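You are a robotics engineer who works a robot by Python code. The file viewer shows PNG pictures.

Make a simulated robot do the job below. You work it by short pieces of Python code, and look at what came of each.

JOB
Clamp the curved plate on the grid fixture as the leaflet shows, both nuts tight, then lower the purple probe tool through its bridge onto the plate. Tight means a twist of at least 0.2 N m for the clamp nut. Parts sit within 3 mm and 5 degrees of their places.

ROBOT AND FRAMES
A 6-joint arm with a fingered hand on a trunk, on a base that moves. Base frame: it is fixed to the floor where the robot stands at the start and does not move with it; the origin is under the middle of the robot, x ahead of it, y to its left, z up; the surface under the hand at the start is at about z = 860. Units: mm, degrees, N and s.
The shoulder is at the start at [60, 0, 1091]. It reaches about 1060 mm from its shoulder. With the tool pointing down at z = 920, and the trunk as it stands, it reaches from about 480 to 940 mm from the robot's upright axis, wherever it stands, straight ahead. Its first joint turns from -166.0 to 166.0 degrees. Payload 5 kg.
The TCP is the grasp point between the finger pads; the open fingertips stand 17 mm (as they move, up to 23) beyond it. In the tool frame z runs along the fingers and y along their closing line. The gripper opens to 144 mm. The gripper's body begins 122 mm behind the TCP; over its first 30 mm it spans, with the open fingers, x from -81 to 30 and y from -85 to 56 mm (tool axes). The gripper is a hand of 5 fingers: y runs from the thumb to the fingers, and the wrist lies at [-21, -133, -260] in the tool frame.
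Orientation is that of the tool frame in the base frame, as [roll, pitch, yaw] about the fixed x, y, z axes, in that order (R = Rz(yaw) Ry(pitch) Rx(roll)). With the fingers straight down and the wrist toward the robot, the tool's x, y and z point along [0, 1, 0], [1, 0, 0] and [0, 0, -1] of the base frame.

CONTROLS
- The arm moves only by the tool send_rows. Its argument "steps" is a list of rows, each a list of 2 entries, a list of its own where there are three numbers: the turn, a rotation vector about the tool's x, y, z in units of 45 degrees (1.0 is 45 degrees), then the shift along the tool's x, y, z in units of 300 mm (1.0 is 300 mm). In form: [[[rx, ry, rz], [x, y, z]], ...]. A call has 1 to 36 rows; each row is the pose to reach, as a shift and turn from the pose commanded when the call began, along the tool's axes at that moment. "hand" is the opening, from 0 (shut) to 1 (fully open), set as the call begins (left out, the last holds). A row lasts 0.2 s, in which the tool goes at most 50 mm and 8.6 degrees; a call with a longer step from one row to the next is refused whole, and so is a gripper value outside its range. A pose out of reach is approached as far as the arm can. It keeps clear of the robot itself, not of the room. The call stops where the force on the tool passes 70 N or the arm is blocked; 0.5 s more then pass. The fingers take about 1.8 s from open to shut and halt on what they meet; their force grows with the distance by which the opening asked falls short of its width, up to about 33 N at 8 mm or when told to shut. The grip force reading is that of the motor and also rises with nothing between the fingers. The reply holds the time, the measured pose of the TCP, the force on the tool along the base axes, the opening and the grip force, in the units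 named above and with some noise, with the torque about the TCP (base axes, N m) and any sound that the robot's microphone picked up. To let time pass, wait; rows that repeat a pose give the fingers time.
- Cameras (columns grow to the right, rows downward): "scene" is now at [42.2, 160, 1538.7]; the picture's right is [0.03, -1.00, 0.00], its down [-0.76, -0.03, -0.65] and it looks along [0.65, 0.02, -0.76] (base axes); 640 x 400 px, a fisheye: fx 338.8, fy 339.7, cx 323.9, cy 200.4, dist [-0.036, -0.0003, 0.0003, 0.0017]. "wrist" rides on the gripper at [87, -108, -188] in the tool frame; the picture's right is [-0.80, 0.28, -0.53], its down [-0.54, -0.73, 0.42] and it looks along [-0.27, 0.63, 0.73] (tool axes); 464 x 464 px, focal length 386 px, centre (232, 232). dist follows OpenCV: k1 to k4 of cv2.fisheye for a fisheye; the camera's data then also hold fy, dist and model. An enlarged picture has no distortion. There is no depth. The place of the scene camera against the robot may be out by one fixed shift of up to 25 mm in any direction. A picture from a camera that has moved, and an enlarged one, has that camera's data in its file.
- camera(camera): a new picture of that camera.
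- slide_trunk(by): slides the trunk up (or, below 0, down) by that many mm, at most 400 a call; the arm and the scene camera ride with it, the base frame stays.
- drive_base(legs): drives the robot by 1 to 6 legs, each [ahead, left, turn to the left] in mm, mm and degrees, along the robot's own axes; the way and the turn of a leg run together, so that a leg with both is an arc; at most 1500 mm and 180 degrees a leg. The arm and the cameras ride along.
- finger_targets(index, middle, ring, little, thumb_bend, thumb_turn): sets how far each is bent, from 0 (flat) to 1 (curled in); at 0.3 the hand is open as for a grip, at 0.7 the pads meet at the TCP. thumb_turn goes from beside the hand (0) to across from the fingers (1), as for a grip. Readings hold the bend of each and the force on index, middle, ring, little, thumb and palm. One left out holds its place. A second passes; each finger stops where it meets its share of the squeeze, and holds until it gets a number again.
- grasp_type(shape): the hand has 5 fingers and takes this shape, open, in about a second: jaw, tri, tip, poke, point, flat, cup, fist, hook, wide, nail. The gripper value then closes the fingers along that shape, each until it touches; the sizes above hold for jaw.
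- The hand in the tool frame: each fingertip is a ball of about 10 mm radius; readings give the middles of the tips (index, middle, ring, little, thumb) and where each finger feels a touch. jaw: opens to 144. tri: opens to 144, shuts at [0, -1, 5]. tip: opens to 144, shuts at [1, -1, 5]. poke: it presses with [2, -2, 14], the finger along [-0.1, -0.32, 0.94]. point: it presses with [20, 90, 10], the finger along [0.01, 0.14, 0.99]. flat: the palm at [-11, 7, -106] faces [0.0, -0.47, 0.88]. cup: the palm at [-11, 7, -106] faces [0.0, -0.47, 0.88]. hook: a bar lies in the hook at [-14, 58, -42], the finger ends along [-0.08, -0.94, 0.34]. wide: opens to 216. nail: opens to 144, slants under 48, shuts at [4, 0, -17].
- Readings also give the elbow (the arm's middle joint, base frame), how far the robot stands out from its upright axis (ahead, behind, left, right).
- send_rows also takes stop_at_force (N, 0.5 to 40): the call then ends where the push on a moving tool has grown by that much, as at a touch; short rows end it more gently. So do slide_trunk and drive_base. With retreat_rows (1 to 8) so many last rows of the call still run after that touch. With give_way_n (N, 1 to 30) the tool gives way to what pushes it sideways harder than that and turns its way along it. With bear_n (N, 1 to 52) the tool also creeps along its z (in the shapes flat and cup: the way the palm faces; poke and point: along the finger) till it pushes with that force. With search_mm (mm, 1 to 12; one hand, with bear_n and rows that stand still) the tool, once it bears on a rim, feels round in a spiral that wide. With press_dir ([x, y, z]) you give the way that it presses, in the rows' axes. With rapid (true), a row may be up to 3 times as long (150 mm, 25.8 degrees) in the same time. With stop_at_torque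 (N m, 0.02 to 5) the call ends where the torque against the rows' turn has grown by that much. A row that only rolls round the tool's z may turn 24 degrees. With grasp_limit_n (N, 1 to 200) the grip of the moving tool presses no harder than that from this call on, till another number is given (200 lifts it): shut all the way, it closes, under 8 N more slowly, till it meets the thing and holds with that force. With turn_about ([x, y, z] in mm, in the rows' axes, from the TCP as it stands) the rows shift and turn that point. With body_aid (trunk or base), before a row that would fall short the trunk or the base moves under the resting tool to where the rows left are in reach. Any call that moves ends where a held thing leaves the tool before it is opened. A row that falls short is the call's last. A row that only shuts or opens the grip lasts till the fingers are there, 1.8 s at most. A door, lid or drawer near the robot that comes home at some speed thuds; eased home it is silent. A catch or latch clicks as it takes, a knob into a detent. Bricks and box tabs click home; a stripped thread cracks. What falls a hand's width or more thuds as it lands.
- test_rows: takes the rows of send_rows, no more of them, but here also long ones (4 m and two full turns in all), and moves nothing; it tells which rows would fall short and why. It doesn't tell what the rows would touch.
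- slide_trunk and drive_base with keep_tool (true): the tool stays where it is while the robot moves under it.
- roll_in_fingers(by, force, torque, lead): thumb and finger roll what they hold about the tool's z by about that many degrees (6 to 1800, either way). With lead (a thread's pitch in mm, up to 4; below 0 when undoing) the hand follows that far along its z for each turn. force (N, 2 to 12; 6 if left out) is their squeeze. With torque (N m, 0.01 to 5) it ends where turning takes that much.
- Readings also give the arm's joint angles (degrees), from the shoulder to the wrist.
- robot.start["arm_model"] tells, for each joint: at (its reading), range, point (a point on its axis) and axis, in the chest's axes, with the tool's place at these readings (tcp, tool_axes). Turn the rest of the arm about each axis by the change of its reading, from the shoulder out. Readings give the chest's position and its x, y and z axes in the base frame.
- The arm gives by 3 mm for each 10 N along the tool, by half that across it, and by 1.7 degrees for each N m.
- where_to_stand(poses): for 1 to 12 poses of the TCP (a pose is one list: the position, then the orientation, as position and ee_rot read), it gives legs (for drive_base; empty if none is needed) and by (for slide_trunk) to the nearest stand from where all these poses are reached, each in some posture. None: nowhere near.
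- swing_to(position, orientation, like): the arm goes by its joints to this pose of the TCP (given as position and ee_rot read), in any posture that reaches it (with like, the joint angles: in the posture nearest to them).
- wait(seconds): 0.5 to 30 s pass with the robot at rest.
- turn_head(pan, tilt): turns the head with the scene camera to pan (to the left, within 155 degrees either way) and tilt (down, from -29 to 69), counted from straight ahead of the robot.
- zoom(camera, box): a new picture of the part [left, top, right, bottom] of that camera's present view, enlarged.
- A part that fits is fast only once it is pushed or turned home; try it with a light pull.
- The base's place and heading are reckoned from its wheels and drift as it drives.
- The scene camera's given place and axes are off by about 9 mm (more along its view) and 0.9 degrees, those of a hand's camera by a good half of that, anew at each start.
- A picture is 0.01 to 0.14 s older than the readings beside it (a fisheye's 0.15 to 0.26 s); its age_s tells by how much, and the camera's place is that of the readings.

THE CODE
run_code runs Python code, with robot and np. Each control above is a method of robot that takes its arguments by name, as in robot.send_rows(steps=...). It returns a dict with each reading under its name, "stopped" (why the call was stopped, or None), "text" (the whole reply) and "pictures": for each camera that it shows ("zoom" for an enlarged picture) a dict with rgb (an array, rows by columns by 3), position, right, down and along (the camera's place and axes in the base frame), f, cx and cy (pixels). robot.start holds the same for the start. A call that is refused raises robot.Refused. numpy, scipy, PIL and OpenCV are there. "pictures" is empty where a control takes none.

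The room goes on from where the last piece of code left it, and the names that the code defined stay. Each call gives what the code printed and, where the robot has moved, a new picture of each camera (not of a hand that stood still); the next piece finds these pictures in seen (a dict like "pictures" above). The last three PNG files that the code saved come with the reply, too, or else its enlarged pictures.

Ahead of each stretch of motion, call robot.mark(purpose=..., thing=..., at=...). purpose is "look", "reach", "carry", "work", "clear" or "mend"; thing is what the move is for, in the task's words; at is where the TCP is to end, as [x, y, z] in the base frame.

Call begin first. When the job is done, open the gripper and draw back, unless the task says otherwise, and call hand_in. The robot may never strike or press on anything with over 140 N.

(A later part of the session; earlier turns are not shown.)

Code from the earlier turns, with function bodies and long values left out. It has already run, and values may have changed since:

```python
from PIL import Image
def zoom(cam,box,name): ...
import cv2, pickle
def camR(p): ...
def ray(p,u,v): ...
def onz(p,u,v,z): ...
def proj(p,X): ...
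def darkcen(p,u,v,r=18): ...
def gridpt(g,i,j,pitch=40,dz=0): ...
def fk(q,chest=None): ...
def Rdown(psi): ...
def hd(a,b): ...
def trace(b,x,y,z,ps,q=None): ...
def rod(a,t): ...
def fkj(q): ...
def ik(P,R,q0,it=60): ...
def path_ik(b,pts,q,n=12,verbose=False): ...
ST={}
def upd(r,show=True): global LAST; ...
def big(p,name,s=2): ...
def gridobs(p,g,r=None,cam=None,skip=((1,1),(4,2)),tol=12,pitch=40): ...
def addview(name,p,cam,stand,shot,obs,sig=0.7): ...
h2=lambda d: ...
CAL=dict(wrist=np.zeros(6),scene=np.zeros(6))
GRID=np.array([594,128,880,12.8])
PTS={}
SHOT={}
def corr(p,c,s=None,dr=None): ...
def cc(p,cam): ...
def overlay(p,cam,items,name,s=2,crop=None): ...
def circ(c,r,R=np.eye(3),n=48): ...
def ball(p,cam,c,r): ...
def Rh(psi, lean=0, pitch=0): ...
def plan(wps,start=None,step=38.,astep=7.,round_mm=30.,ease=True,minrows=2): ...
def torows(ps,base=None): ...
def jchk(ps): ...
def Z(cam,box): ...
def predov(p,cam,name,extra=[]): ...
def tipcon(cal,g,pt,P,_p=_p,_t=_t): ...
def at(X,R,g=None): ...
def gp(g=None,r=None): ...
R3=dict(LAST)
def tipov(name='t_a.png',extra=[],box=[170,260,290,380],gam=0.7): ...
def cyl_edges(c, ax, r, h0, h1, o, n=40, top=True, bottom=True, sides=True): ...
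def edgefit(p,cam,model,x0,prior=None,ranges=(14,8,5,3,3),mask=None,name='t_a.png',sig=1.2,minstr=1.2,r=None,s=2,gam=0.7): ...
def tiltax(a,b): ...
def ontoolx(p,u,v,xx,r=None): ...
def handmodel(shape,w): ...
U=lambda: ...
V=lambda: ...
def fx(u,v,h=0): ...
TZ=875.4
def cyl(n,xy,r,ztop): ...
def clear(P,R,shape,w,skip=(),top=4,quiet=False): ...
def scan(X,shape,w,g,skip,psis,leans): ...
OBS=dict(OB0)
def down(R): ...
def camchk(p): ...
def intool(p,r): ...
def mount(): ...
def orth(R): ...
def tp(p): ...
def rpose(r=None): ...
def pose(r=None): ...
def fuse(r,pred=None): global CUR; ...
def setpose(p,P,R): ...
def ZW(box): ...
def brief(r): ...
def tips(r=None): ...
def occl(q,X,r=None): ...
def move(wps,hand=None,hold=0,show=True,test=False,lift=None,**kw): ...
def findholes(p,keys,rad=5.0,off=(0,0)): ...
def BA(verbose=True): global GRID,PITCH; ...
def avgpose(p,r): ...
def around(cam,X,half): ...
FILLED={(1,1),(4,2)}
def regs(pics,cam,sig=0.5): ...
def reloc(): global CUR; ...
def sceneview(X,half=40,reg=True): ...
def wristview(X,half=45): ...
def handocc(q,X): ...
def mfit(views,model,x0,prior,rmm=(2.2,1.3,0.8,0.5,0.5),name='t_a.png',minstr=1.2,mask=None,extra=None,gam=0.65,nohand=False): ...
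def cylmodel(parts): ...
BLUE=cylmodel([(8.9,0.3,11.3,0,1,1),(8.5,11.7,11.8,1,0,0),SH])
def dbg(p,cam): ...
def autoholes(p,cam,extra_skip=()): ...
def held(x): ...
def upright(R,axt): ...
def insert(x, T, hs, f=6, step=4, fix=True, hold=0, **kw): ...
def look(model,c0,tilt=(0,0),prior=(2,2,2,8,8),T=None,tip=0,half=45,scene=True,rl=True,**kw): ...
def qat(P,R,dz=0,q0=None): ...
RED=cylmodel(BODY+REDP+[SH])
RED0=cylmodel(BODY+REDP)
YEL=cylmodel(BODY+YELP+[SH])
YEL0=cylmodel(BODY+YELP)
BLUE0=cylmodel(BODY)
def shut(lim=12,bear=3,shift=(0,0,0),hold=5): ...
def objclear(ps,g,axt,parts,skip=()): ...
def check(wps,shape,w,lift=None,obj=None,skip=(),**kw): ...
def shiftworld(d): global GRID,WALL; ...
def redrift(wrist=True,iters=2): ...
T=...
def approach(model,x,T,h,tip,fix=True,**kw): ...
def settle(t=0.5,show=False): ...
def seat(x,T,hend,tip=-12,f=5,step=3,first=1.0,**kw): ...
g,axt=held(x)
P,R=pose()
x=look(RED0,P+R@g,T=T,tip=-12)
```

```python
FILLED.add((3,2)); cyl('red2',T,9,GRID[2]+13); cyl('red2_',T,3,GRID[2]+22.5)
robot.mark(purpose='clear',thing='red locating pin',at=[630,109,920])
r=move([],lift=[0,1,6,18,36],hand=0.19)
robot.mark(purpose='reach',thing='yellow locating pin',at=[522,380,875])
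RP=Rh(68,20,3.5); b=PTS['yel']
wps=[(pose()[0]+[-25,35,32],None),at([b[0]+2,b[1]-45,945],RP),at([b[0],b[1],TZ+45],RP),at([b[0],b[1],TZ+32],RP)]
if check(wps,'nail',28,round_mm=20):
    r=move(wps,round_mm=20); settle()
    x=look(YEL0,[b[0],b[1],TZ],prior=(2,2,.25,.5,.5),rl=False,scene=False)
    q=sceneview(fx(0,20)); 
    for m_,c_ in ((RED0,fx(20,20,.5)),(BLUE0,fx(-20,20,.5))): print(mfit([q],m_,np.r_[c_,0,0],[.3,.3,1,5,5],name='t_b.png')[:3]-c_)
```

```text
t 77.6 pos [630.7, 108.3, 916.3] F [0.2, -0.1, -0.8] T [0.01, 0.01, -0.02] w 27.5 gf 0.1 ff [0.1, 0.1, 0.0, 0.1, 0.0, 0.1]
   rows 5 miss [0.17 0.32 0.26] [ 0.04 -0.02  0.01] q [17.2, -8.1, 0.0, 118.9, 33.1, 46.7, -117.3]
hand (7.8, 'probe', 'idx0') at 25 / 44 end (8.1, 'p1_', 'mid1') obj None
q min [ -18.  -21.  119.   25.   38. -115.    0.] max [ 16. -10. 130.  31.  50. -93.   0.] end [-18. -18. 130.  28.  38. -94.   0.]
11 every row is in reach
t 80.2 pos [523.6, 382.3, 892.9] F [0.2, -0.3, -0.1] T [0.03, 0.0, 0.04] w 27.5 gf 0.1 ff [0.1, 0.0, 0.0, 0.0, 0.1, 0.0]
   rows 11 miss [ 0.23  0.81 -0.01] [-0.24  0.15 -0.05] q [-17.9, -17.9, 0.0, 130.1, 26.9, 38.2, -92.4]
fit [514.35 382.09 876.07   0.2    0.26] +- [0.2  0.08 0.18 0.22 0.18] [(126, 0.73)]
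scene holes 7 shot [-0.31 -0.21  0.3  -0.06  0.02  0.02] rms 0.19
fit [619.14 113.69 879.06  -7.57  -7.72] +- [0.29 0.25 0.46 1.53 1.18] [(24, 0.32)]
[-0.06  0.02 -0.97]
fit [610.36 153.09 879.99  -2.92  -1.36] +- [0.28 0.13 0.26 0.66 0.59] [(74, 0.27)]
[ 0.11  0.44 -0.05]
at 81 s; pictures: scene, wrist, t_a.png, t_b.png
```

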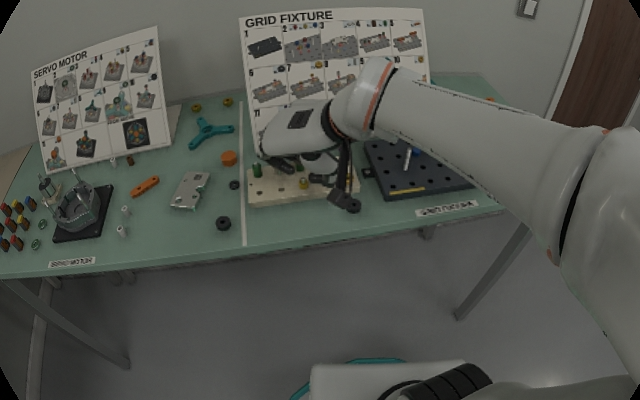

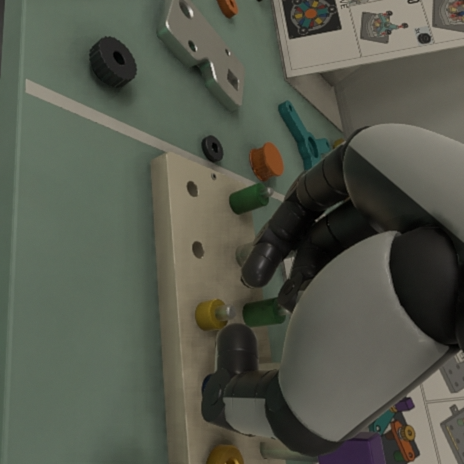

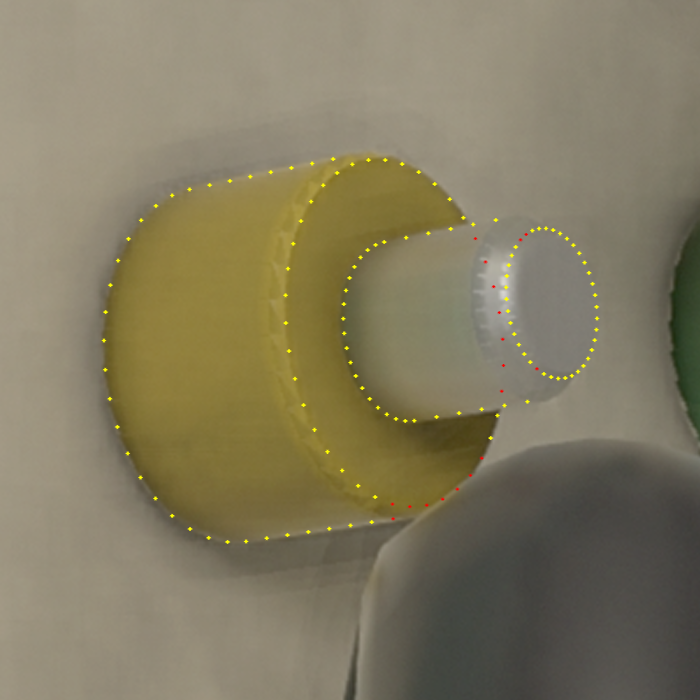

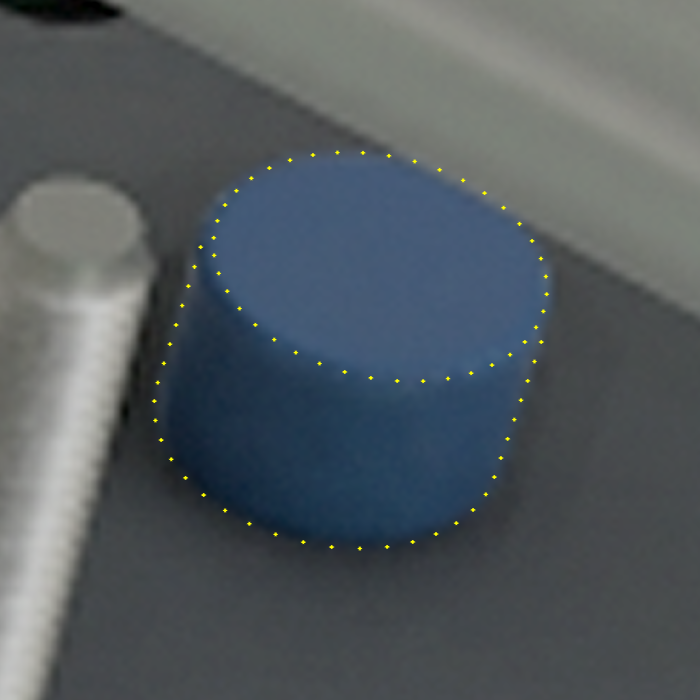

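```python
def land(model,b,RP,z0,h=13.6,via=24):
    r=move([at([b[0],b[1],z0+via],RP),at([b[0],b[1],z0+h],RP)],step=5,round_mm=3,stop_at_force=3)
    x=look(model,[b[0],b[1],z0],prior=(2,2,.25,.5,.5),rl=False,scene=False); d=x[:3]-gp(); print('pin-G',d,tips()[[0,4],2]-z0)
    return x,d
b=x[:3].copy(); x,d=land(YEL0,b,RP,TZ)
if np.linalg.norm(d[:2])<2.5:
    r=shut(shift=(d[0]*0.7,d[1]*0.7,0)); print(tips()[[0,4],2]-TZ)
    x=look(YEL0,x[:3],prior=(2,2,.5,5,5),rl=False,scene=False,name=None); g,axt=held(x)
    robot.mark(purpose='carry',thing='yellow locating pin',at=[580,140,880])
    r=move([],lift=[1.5,4,7]); P,R=pose()
    x=look(YEL0,P+R@g,tilt=x[3:5],prior=(2,2,1,5,5),rl=False,scene=False); print(g,held(x)[0])
```

```text
t 82.6 pos [524.7, 379.6, 873.0] F [0.6, 0.4, 1.1] T [0.02, 0.0, -0.03] w 27.5 gf 0.1 ff [0.1, 0.0, 0.0, 0.0, 0.7, 0.0]
   | touch: [-, -, -, -, [10.8, -17.8, -6.9]]
   rows 6 miss [ 0.23 -0.78 -0.76] [ 0.06  0.14 -0.  ] q [-17.1, -16.9, 0.0, 132.2, 32.4, 36.0, -97.2]
fit [514.16 382.26 875.95  -0.13  -0.07] +- [0.19 0.08 0.15 0.2  0.16] [(130, 0.74)]
pin-G [ -0.45   0.96 -12.31] [13.32 12.4 ]
t 85.2 pos [523.5, 380.5, 872.8] F [0.3, -2.3, 3.9] T [-0.01, 0.0, -0.03] w 12.5 gf 12.1 ff [10.5, 0.0, 0.0, 0.0, 12.9, 0.0]
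   | mean force: [-0.12, -0.63, 2.64]
   | touch: [[4.0, 6.5, -16.2], -, -, -, [4.5, -10.9, -16.5]]
   rows 6 miss [-0.66 -0.55 -0.96] [ 0.06  0.14 -0.1 ] q [-17.4, -16.7, 0.0, 132.3, 32.5, 35.6, -97.0]
[12.51 13.78]
fit [512.73 381.7  876.55   0.12   0.07] +- [0.26 0.12 0.21 0.27 0.2 ] [(100, 0.68)]
t 86.1 pos [522.4, 380.2, 879.0] F [0.3, -0.1, -0.5] T [0.0, 0.0, 0.02] w 12.1 gf 12.0 ff [9.4, 0.0, 0.0, 0.0, 9.5, 0.0]
   | touch: [[3.8, 7.0, -16.4], -, -, -, [4.9, -11.3, -16.7]]
   rows 3 miss [-0.55 -0.15 -0.4 ] [ 0.02 -0.06  0.02] q [-17.3, -17.3, 0.0, 131.7, 31.2, 36.6, -96.1]
fit [511.99 381.46 883.09  -1.14  -0.54] +- [0.29 0.13 0.22 0.25 0.19] [(104, 0.7)]
[ 8.55 -2.5  -7.22] [ 8.71 -2.65 -7.23]
at 86 s; pictures: scene, wrist, t_a.png
```

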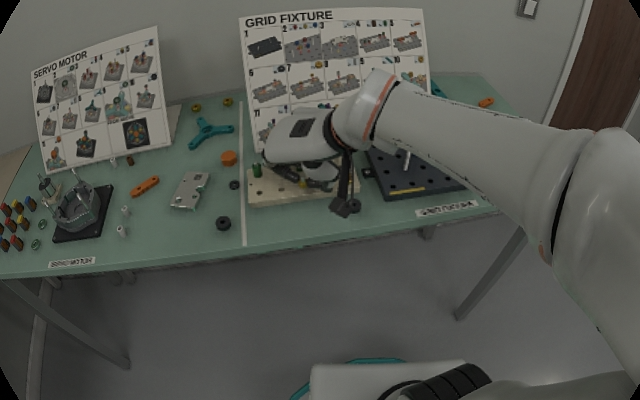

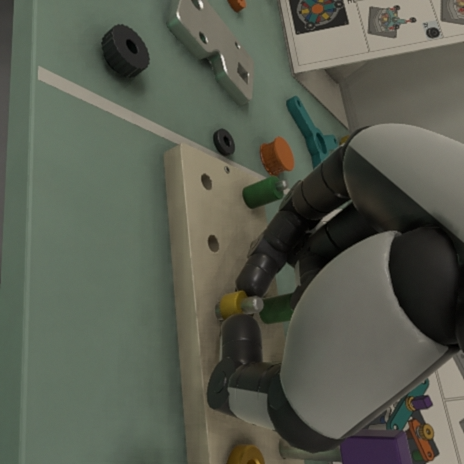

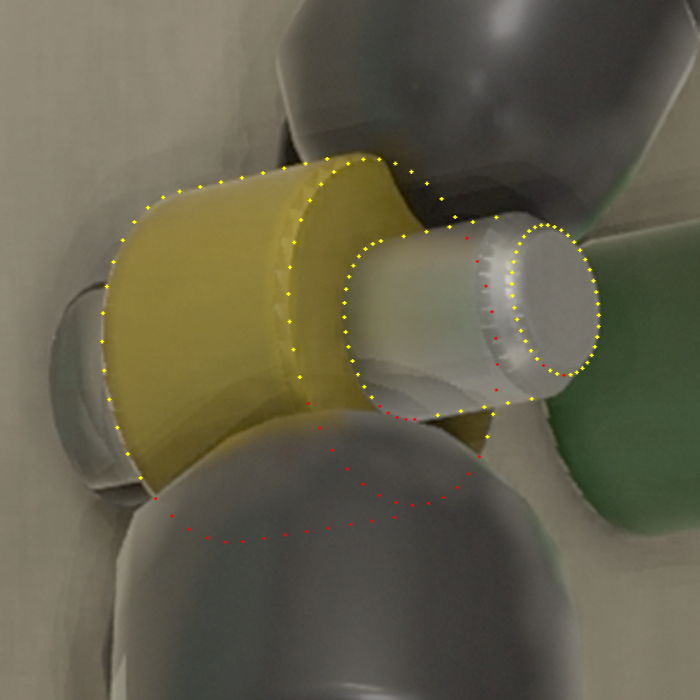

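```python
for k in ('yel','yel_'): OBS.pop(k)
g,axt=held(x); T=fx(-20,-20); R=pose()[1]
print([(ps_,clear(*at(T+[0,0,1],Rh(ps_,20,3.5),g),'nail',27,quiet=True)) for ps_ in (38,44,50,56,62)])
RT=upright(Rh(50,20,3.5),axt)
wps=[at([514,360,936],R,g),at([550,205,962],RT,g),at(T+[-4,2,62],RT,g),at(T+[0,0,17.5],RT,g)]
if check(wps,'nail',18,lift=[3,9,19],obj=(g,axt,[(5,-13),(9,0)]),round_mm=18):
    r=move(wps,lift=[3,9,19],round_mm=18); settle()
    P,R=pose(); x=look(YEL,P+R@g,T=T,tip=-12)
```

```text
[(38, (-0.6, 'blueB', 'idx0')), (44, (2.0, 'blueB', 'idx0')), (50, (4.7, 'blueB', 'idx0')), (56, (7.2, 'blueB', 'idx0')), (62, (6.1, 'studL', 'idx2'))]
hand (4.2, 'p1', 'mid1') at 0 / 45 end (12.2, 'blueB', 'idx0') obj (4.3, 'studL')
q min [ -17.  -22.  121.   20.   37. -114.    0.] max [ 17. -12. 131.  32.  56. -93.   0.] end [  17.  -12.  125.   32.   51. -114.    0.]
14 every row is in reach
t 89.3 pos [580.1, 139.3, 892.4] F [0.2, 0.2, -0.2] T [-0.04, -0.01, 0.0] w 12.1 gf 12.2 ff [9.3, 0.0, 0.0, 0.0, 9.2, 0.1]
   | touch: [[3.5, 6.6, -16.4], -, -, -, [3.4, -11.4, -16.8]]
   rows 14 miss [-0.58  0.03 -0.37] [-0.13 -0.03  0.02] q [16.7, -12.2, 0.0, 124.9, 31.7, 50.8, -114.4]
wrist holes 12 shot [ 1.14  0.3  -0.08 -0.09  0.05  0.06] rms 0.19
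  tool moved by [ 1.01  0.27 -0.25]
scene holes 6 shot [-0.19 -0.17  0.15 -0.06  0.   -0.01] rms 0.11
fit [571.88 144.16 896.1   -0.69  -0.26] +- [0.1  0.02 0.08 0.13 0.08] [(136, 0.79), (146, 0.27)]
  ref-T [ 0.62  0.48 16.57] tip-T [0.76 0.53 4.57] in tool [ 8.48 -2.23 -6.81]
at 90 s; pictures: scene, wrist, t_a.png
```

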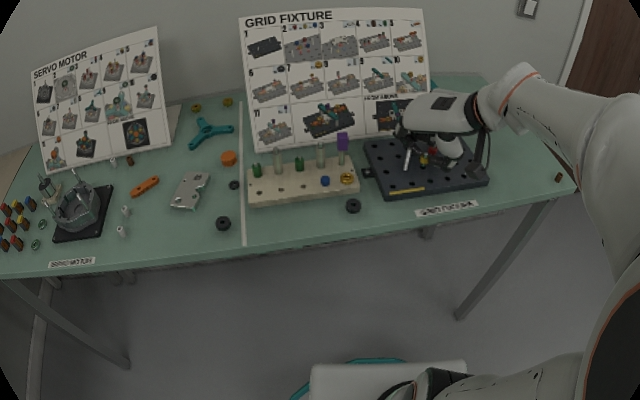

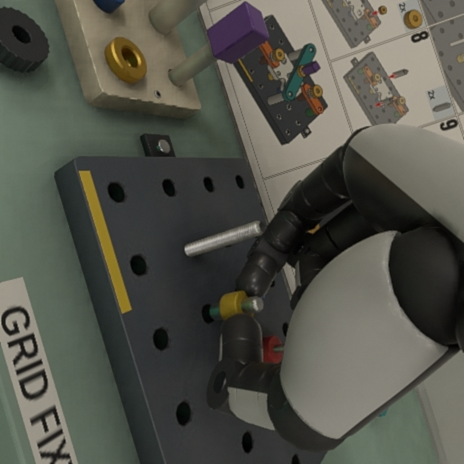

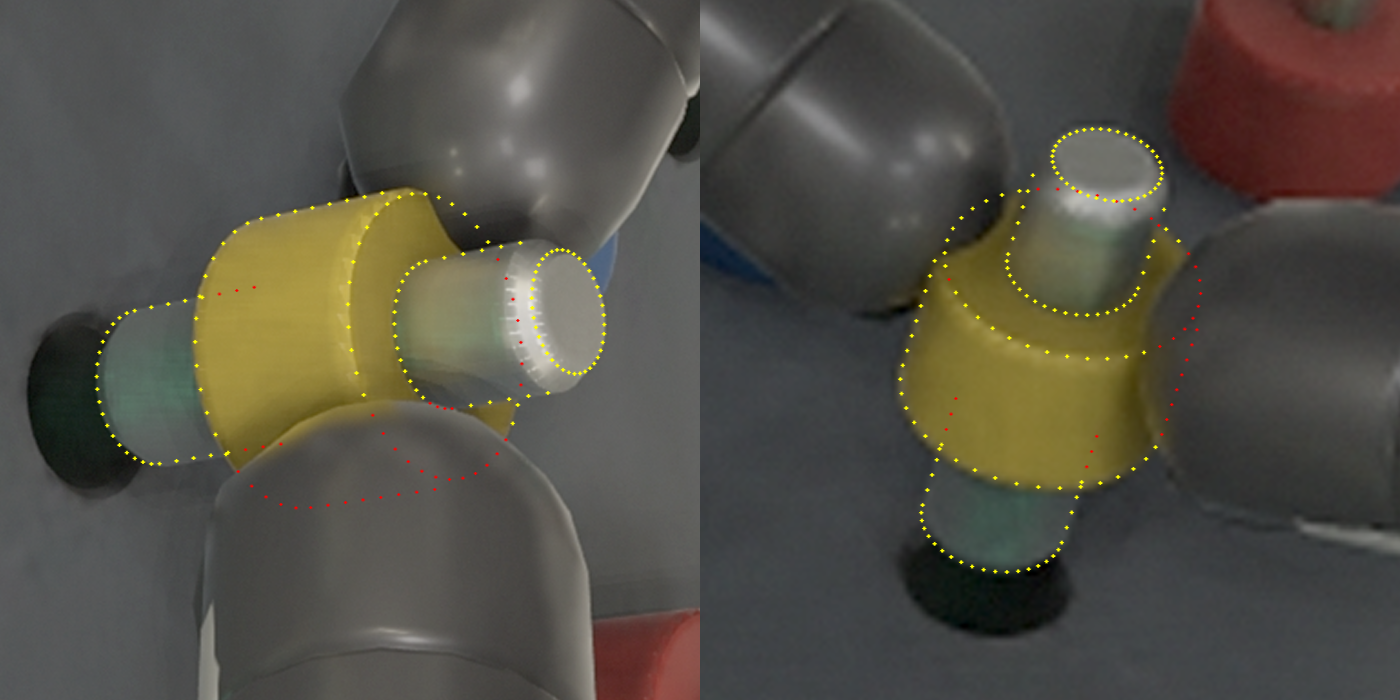

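```python
g,axt=held(x); r=seat(x,T+[-0.2,0,0],1.0,first=2); settle(); P,R=pose()
x=look(YEL0,P+R@g,T=T,tip=-12)
```

```text
t 91.7 pos [579.9, 139.5, 877.6] F [1.1, -0.2, 0.6] T [-0.01, 0.0, 0.0] w 11.9 gf 12.1 ff [10.3, 0.0, 0.0, 0.1, 9.4, 0.0]
   | touch: [[3.8, 6.6, -16.1], -, -, -, [4.3, -10.3, -17.2]]
   rows 8 miss [-0.25  0.21  0.32] [ 0.03 -0.08 -0.01] q [16.8, -11.6, 0.0, 126.7, 34.2, 48.9, -116.6]
wrist holes 8 shot [ 0.2  -0.14 -0.12 -0.1   0.04 -0.03] rms 0.165
  tool moved by [ 0.11 -0.48 -0.24]
scene holes 3 shot [-0.09 -0.12  0.01 -0.04 -0.01 -0.05] rms 0.105
fit [570.65 143.85 880.57   0.27   0.25] +- [0.11 0.04 0.09 0.24 0.15] [(102, 0.66), (120, 0.27)]
  ref-T [-0.61  0.16  1.04] tip-T [ -0.67   0.11 -10.96] in tool [ 8.76 -1.95 -6.71]
at 92 s; pictures: scene, wrist, t_a.png
```

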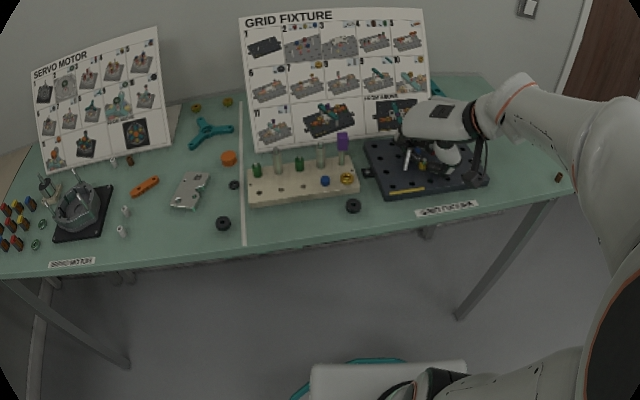

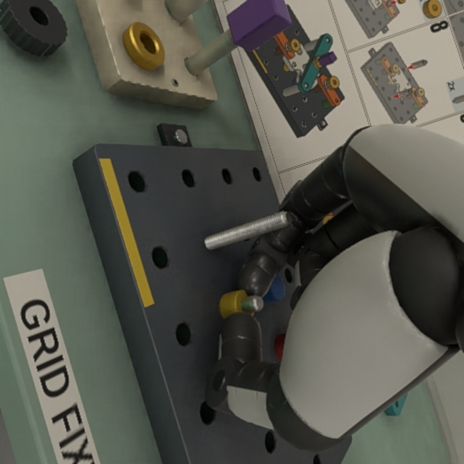

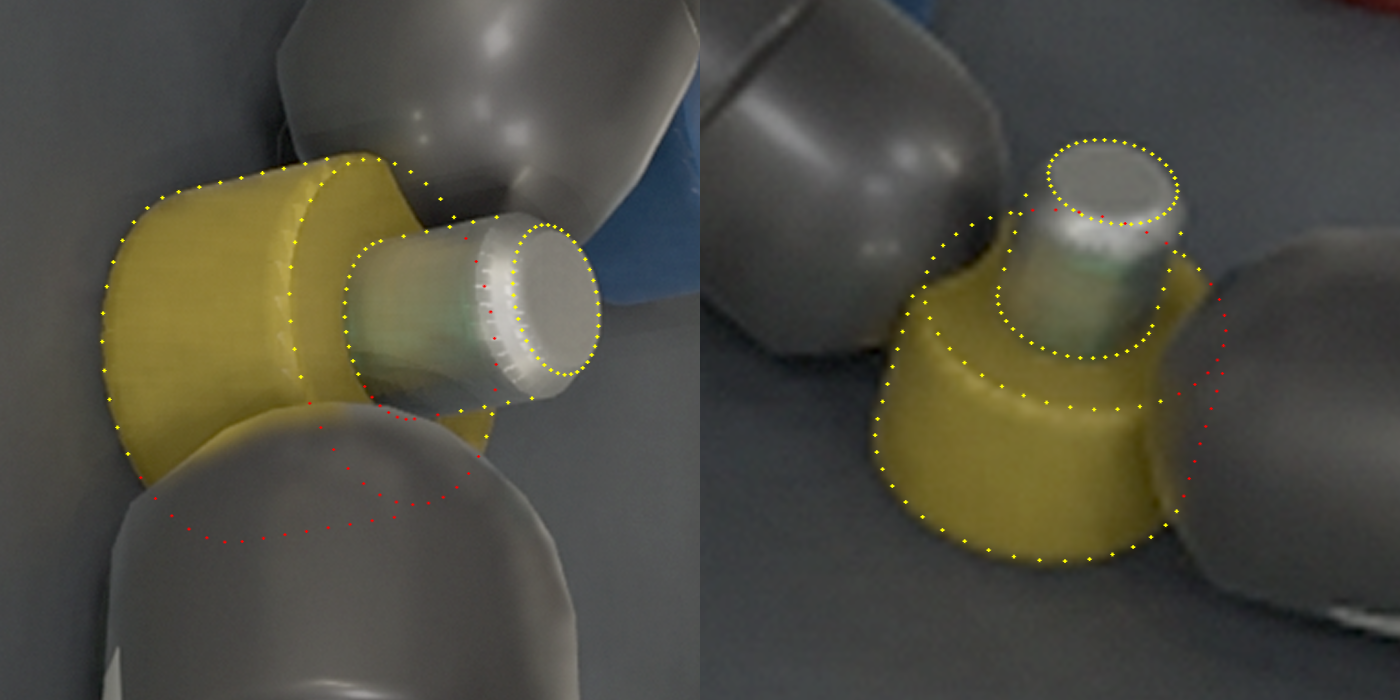

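```python
FILLED.add((2,1)); cyl('yel2',T,9,GRID[2]+13); cyl('yel2_',T,4.5,GRID[2]+22.5)
robot.mark(purpose='clear',thing='yellow locating pin',at=[580,140,920])
r=move([],lift=[0,1,6,18,38],hand=0.19)
robot.mark(purpose='reach',thing='blue support pin',at=[534,340,875])
RP=Rh(68,28,3.5); b=PTS['blue2']
wps=[(pose()[0]+[-8,6,35],None),at([b[0]+3,b[1]-60,958],RP),at([b[0],b[1],TZ+52],RP),at([b[0],b[1],TZ+30],RP)]
clear(*at([b[0],b[1],TZ+13],RP),'nail',27,('blue2',))
if check(wps,'nail',28,round_mm=20):
    r=move(wps,round_mm=20); settle()
    x=look(BLUE0,[b[0],b[1],TZ],prior=(2,2,.25,.5,.5),rl=False,scene=False)
```

```text
t 94.5 pos [582.1, 138.3, 915.5] F [0.5, -0.2, 0.3] T [-0.02, -0.03, 0.02] w 28.7 gf 0.1 ff [0.1, 0.0, 0.0, 0.0, 0.0, 0.0]
   rows 5 miss [ 0.99 -0.31  0.15] [ 0.06 -0.04  0.01] q [16.9, -13.3, 0.0, 122.6, 28.6, 53.8, -112.3]
[(1.8, 'bush', 'th0'), (3.0, 'p2_', 'ring1'), (4.5, 'p2', 'ring1'), (10.9, 'g2', 'idx0')]
hand (12.2, 'blue2', 'th0') at 35 / 36 end (12.2, 'blue2', 'th0') obj None
q min [ -13.  -25.  121.   25.   33. -113.    0.] max [  17.  -15.  135.   34.   57. -103.    0.] end [ -13.  -22.  135.   34.   33. -105.    0.]
10 every row is in reach
t 96.9 pos [535.0, 339.9, 894.7] F [0.2, -0.4, 0.3] T [0.02, -0.01, -0.01] w 28.7 gf 0.0 ff [0.0, 0.0, 0.0, 0.0, 0.0, 0.0]
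   rows 10 miss [0.28 0.52 1.15] [ 0.16  0.04 -0.13] q [-13.0, -22.2, 0.0, 135.2, 34.2, 33.5, -104.8]
fit [523.6  341.68 875.58  -0.28  -0.12] +- [0.26 0.08 0.17 0.23 0.25] [(74, 0.41)]
at 97 s; pictures: scene, wrist, t_a.png
```

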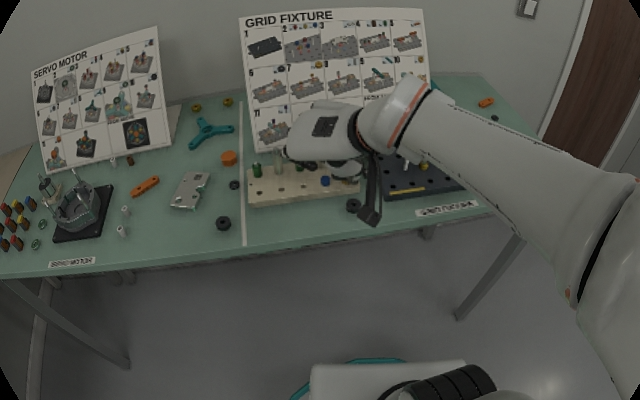

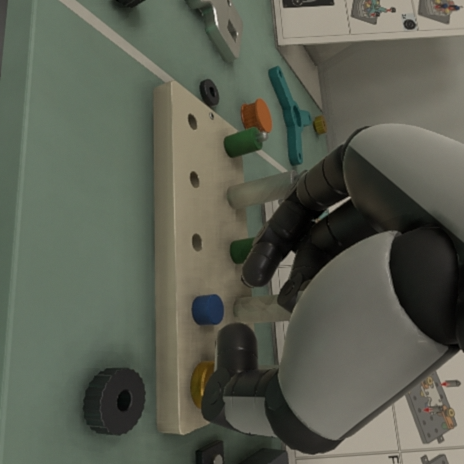

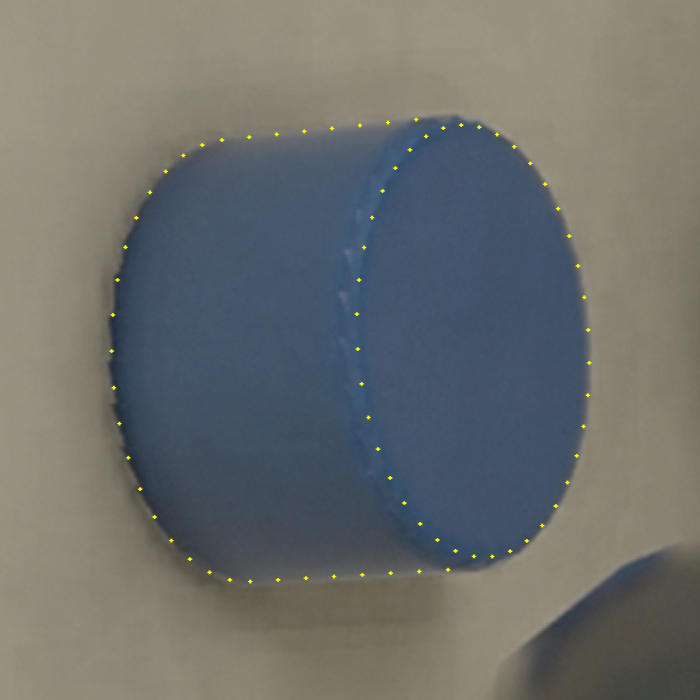

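```python
b=x[:3].copy(); x,d=land(BLUE0,b,RP,TZ,h=13.9)
if np.linalg.norm(d[:2])<2.5 and d[2]>-15:
    r=shut(shift=(d[0]*0.7,d[1]*0.7,0)); print(tips()[[0,4],2]-TZ)
    x=look(BLUE0,x[:3],prior=(2,2,.5,5,5),rl=False,scene=False,name=None); g,axt=held(x)
    robot.mark(purpose='carry',thing='blue support pin',at=[590,100,880])
    r=move([],lift=[1.5,4,7]); P,R=pose()
    x=look(BLUE0,P+R@g,tilt=x[3:5],prior=(2,2,1,5,5),rl=False,scene=False); print(g,held(x)[0])
```

```text
t 99.0 pos [535.4, 339.1, 877.0] F [-0.3, -0.3, 2.0] T [-0.01, -0.02, -0.01] w 28.7 gf 0.0 ff [0.1, 0.1, 0.4, 0.1, 1.5, 0.0]
   | touch: [-, -, -, -, [11.7, -18.1, -7.2]]
   rows 6 miss [ 0.06 -0.46  0.35] [-0.04  0.02  0.18] q [-13.0, -20.8, 0.0, 136.7, 38.2, 31.4, -108.8]
fit [524.12 341.64 875.96   0.03   0.11] +- [0.28 0.09 0.16 0.21 0.22] [(70, 0.45)]
pin-G [  0.46   0.45 -13.69] [15.12 14.34]
t 101.6 pos [535.3, 338.7, 875.4] F [-0.4, -1.0, 4.2] T [-0.03, 0.07, -0.01] w 11.1 gf 12.3 ff [11.1, 0.1, 0.2, 0.0, 12.4, 0.0]
   | mean force: [-0.19, -0.34, 2.73]
   | touch: [[5.1, 6.8, -14.6], -, -, -, [4.4, -12.3, -16.1]]
   rows 6 miss [-0.36 -1.17 -1.25] [-0.04  0.02  0.18] q [-13.1, -20.7, 0.0, 136.8, 38.4, 31.2, -108.9]
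[12.7  13.47]
fit [522.72 340.29 876.23   0.24   0.22] +- [0.44 0.16 0.26 0.25 0.38] [(48, 0.5)]
t 102.7 pos [535.8, 339.4, 879.9] F [0.7, -0.1, -0.4] T [0.04, -0.01, 0.0] w 10.1 gf 5.6 ff [5.2, 0.1, 0.0, 0.1, 5.0, 0.0]
   | touch: [[5.2, 5.2, -15.2], -, -, -, [5.3, -11.9, -16.3]]
   rows 3 miss [ 0.25  0.35 -1.25] [-0.08  0.03 -0.05] q [-13.2, -21.2, 0.0, 136.4, 36.9, 32.0, -107.5]
fit [522.02 340.13 882.02  -2.64   1.37] +- [0.51 0.2  0.32 0.28 0.4 ] [(50, 0.64)]
[10.46 -2.76 -6.68] [11.05 -3.58 -7.08]
at 103 s; pictures: scene, wrist, t_a.png
```

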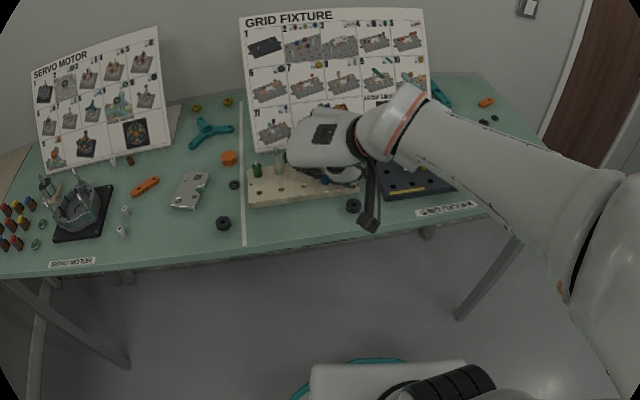

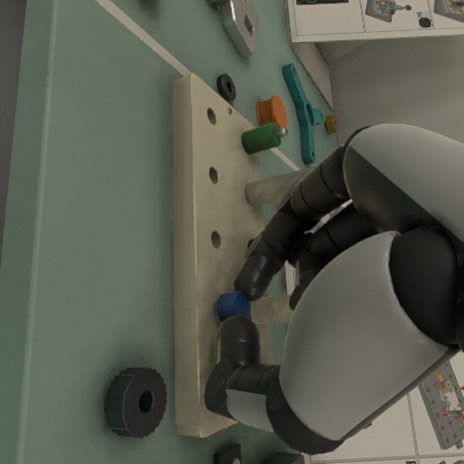

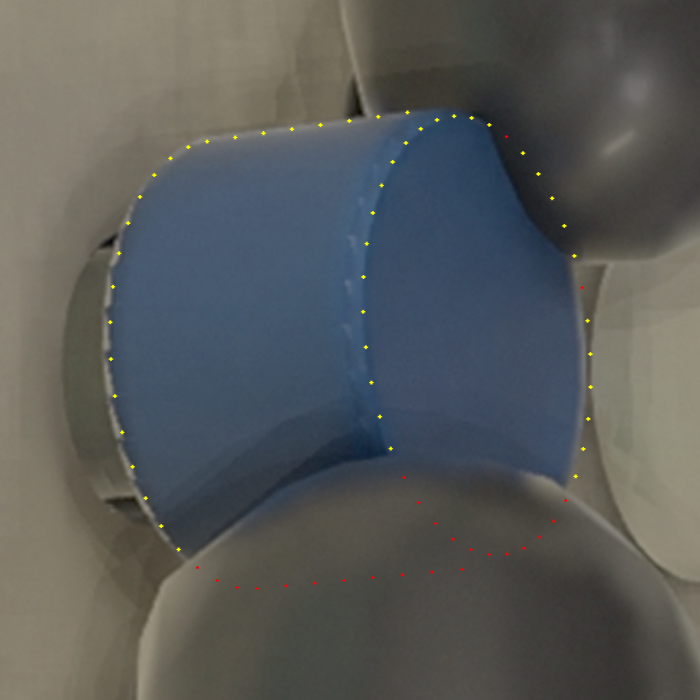

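```python
OBS.pop('blue2')
g,axt=held(x); g=np.array([10.5,-2.7,-6.3]); T=fx(20,-20); R=pose()[1]
print([(ps_,clear(*at(T+[0,0,1],Rh(ps_,28,3.5),g),'nail',27,quiet=True)) for ps_ in (48,53,58,63,68)])
RT=Rh(57,28,3.5)
wps=[at([522,325,936],R,g),at([535,200,960],RT,g),at(T+[-8,4,62],RT,g),at(T+[0,0,18],RT,g)]
if check(wps,'nail',18,lift=[3,9,19],obj=(g,axt,[(5,-13),(9,0)]),round_mm=18):
    r=move(wps,lift=[3,9,19],round_mm=18); settle(show=True)
    P,R=pose(); x=look(BLUE,P+R@g,T=T,tip=-12)
```

```text
[(48, (3.6, 'blueB', 'idx0')), (53, (3.6, 'blueB', 'idx0')), (58, (4.1, 'blueB', 'idx0')), (63, (5.3, 'blueB', 'idx0')), (68, (3.4, 'yel2', 'idx0'))]
hand (6.1, 'p2_', 'ring1') at 0 / 45 end (16.1, 'red2', 'idx0') obj (12.3, 'studL')
q min [ -13.  -27.  124.   27.   32. -137.    0.] max [  23.  -12.  136.   40.   57. -103.    0.] end [  23.  -12.  126.   40.   53. -137.    0.]
14 every row is in reach
t 106.0 pos [592.0, 101.7, 894.9] F [0.7, 0.2, -0.4] T [0.01, -0.02, 0.0] w 9.9 gf 5.2 ff [8.0, 0.0, 0.1, 0.1, 7.6, 0.0]
   | touch: [[5.0, 6.2, -14.1], -, -, -, [5.3, -11.5, -15.7]]
   rows 14 miss [-0.04  0.51 -1.08] [ 0.18 -0.05 -0.11] q [23.3, -11.4, 0.0, 126.2, 40.7, 53.2, -138.0]
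t 106.5 pos [591.9, 101.6, 894.9] F [-0.3, -0.1, -0.5] T [0.06, -0.03, -0.02] w 10.9 gf 5.3 ff [4.6, 0.0, 0.0, 0.0, 4.4, 0.1]
   | mean force: [0.22, -0.07, -0.23]
   | touch: [[4.7, 5.8, -16.3], -, -, -, [4.7, -12.1, -15.9]]
wrist holes 10 shot [ 0.07 -0.57 -0.7  -0.06  0.    0.02] rms 0.11
  tool moved by [ 0.05 -0.65 -0.73]
scene holes 6 shot [ 0.13 -0.46 -0.09 -0.05  0.01  0.02] rms 0.13
fit [579.06 104.93 895.42  -2.03  -1.41] +- [0.11 0.02 0.07 0.17 0.15] [(79, 0.53), (89, 0.29)]
  ref-T [-1.16  0.22 15.88] tip-T [-0.74  0.52  3.89] in tool [11.26 -3.16 -7.01]
at 106 s; pictures: scene, wrist, t_a.png
```

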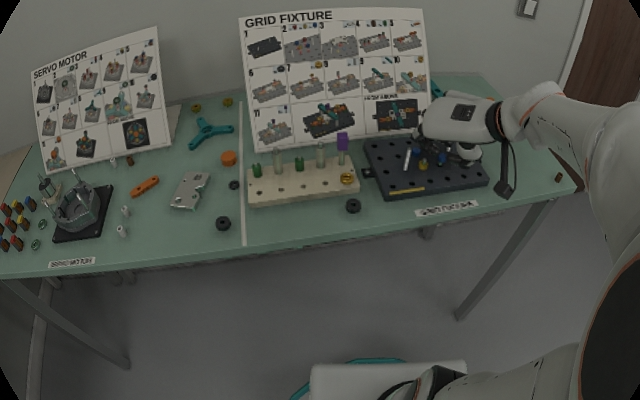

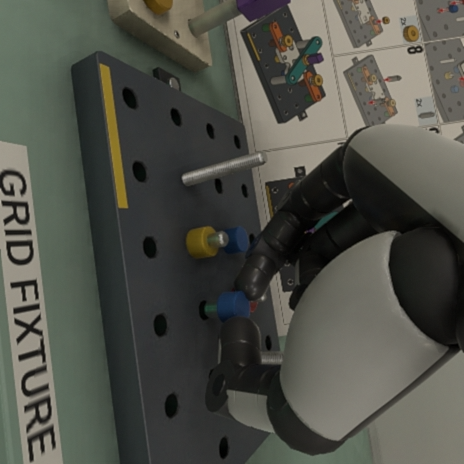

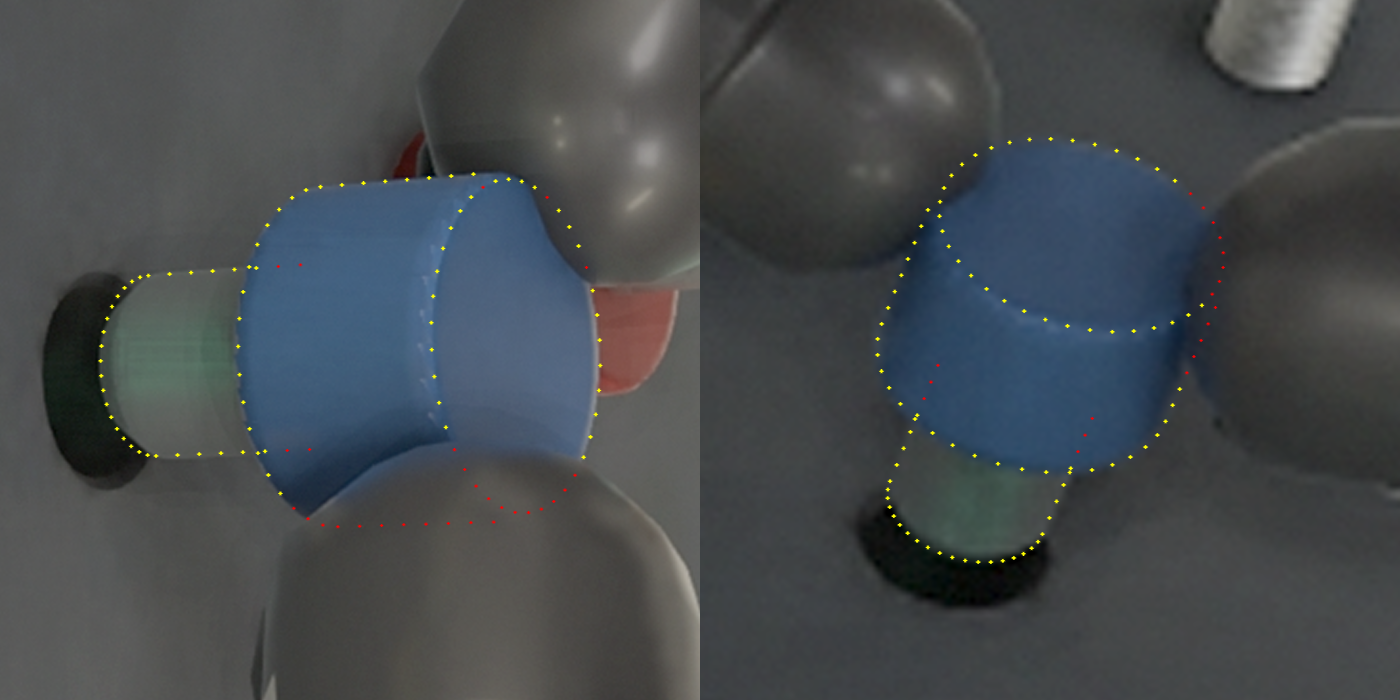

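```python
def seat2(x,T,hend,f=5,step=3,first=1.0,fix=True,**kw):
    g,axt=held(x); R=upright(pose()[1],axt) if fix else pose()[1]
    return move([at(np.r_[T[:2],x[2]-first],R,g),at(T+[0,0,hend],R,g)],step=step,astep=1.5,round_mm=0.4,stop_at_force=f,**kw)
g,axt=held(x); r=seat2(x,T,1.0,first=0.8); settle(); P,R=pose()
x=look(BLUE0,P+R@g,T=T,tip=-12)
```

```text
t 108.7 pos [593.6, 100.6, 886.2] F [1.4, 0.2, 2.3] T [0.02, -0.03, -0.01] w 7.4 gf 8.3 ff [8.1, 0.0, 0.1, 0.0, 6.3, 0.1]
   | touch: [[8.4, 4.5, -9.4], -, -, -, [8.6, -12.4, -8.3]]
   | stopped in row 9: the force on the tool changed by as much as was asked; the commanded pose now lies on the row's line, as far along as the tool got
   rows 9 miss [0.44 0.1  6.73] [-0.06  0.1  -0.04] q [21.8, -10.3, 0.0, 125.3, 37.3, 51.8, -134.3]
wrist holes 9 shot [-0.49 -0.04 -0.64 -0.06  0.06  0.05] rms 0.14
  tool moved by [-0.63  0.   -0.86]
scene holes 4 shot [ 0.01 -0.24 -0.06 -0.06  0.01 -0.  ] rms 0.105
fit [579.49 104.66 886.82   4.26   3.85] +- [0.22 0.07 0.16 0.6  0.69] [(21, 1.38), (32, 0.5)]
  ref-T [-0.74 -0.05  7.29] tip-T [-1.63 -0.85 -4.65] in tool [11.69 -3.58 -7.55]
at 109 s; pictures: scene, wrist, t_a.png
```

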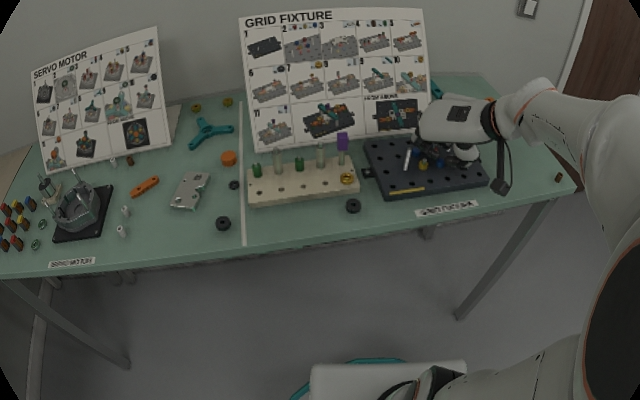

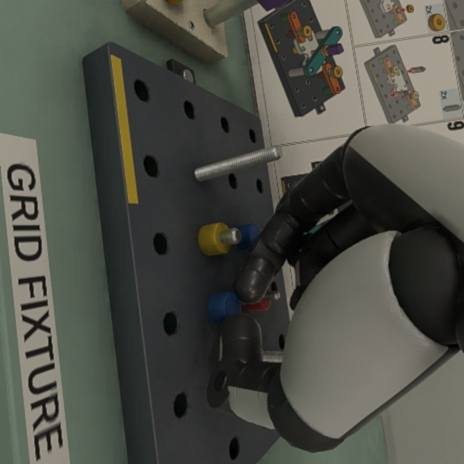

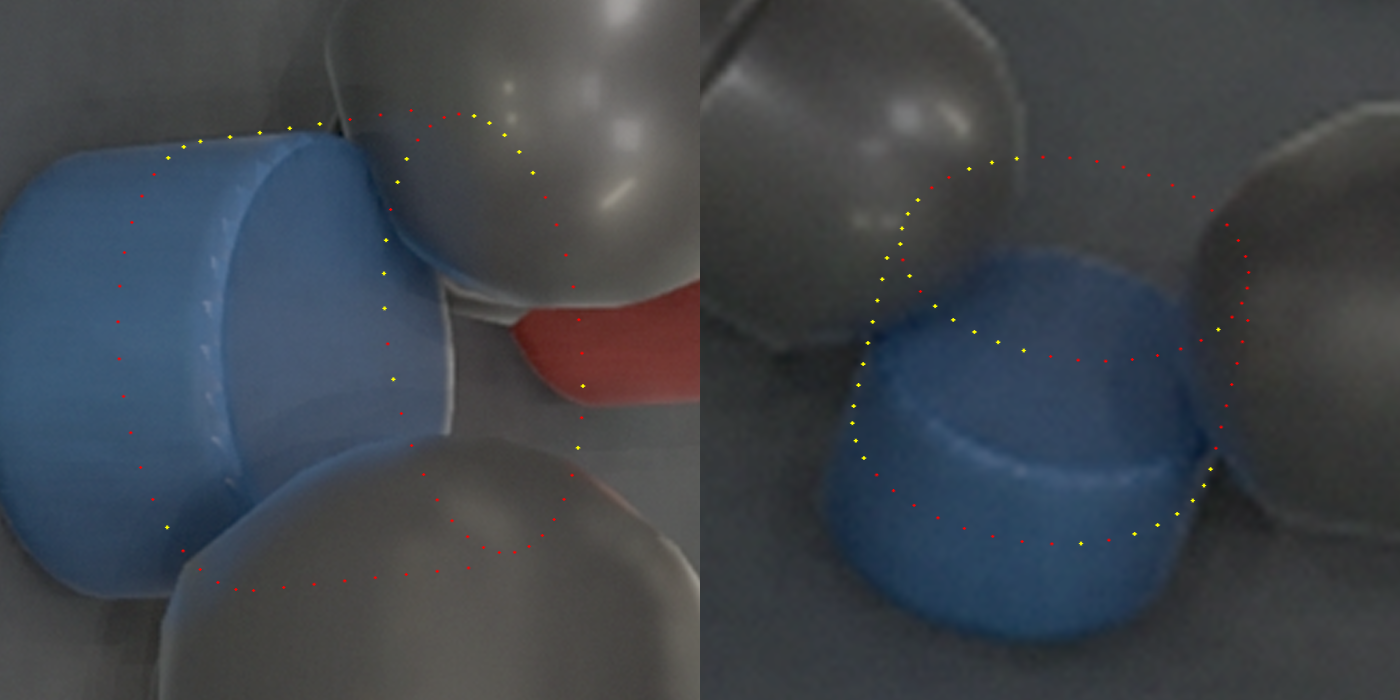

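```python
x=look(BLUE0,T+[0,0,0.6],T=T,tip=-12,rl=False,name=None)
FILLED.add((3,1)); cyl('blueA',T,9,GRID[2]+13)
def rect(q,c,z,half=70,s=6,ang=0,gam=0.75):
    # top view at height z: picture up = heading ang, right = ang-90
    a=np.radians(ang); up=np.array([np.cos(a),np.sin(a),0]); rt=np.array([np.sin(a),-np.cos(a),0]); n=int(2*half*s)
    jj,ii=np.meshgrid(np.arange(n),np.arange(n)); X=np.r_[c[:2],z]+rt*((jj.ravel()/s-half)[:,None])+up*((half-ii.ravel()/s)[:,None]); uv=proj(q,X).astype(np.float32)
    im=cv2.remap(q['rgb'],uv[:,0].reshape(n,n),uv[:,1].reshape(n,n),cv2.INTER_CUBIC); im=(255*(im/255.)**gam).astype(np.uint8)
    for k in range(-int(half)//10*10,int(half)+1,10):
        for m in range(-int(half)//10*10,int(half)+1,10): cv2.drawMarker(im,(int((k+half)*s),int((half-m)*s)),(255,255,0) if k or m else (255,0,0),cv2.MARKER_CROSS,4 if k%50 or m%50 else 12,1)
    return im
qa=corr(avgpose(ST['w3_plate'],R3),CAL['wrist']); qa['cam']='wrist'
qb=corr(ST['s1_plate'],CAL['scene'],SHOT['s1']); qb['cam']='scene'
qc=sceneview(np.array([512,620,870.]),45,reg=False)
def tri(obs):
    A=np.zeros((3,3)); B=np.zeros(3)
    for q,u,v in obs:
        d=ray(q,u,v); M=np.eye(3)-np.outer(d,d); A+=M; B+=M@q['position']
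    X=np.linalg.solve(A,B); return X
ims=[rect(q,[512,620],872.3,70,5,86) for q in (qa,qb)]
Image.fromarray(np.hstack(ims)).save('t_a.png'); big(qc,'t_b.png')
```

```text
fit [580.87 104.74 879.58  -0.04   0.55] +- [0.14 0.04 0.11 0.31 0.3 ] [(45, 0.4), (62, 0.28)]
  ref-T [0.65 0.03 0.04] tip-T [  0.66  -0.08 -11.95] in tool [13.96 -2.9  -0.57]
at 109 s; pictures: t_a.png, t_b.png
```

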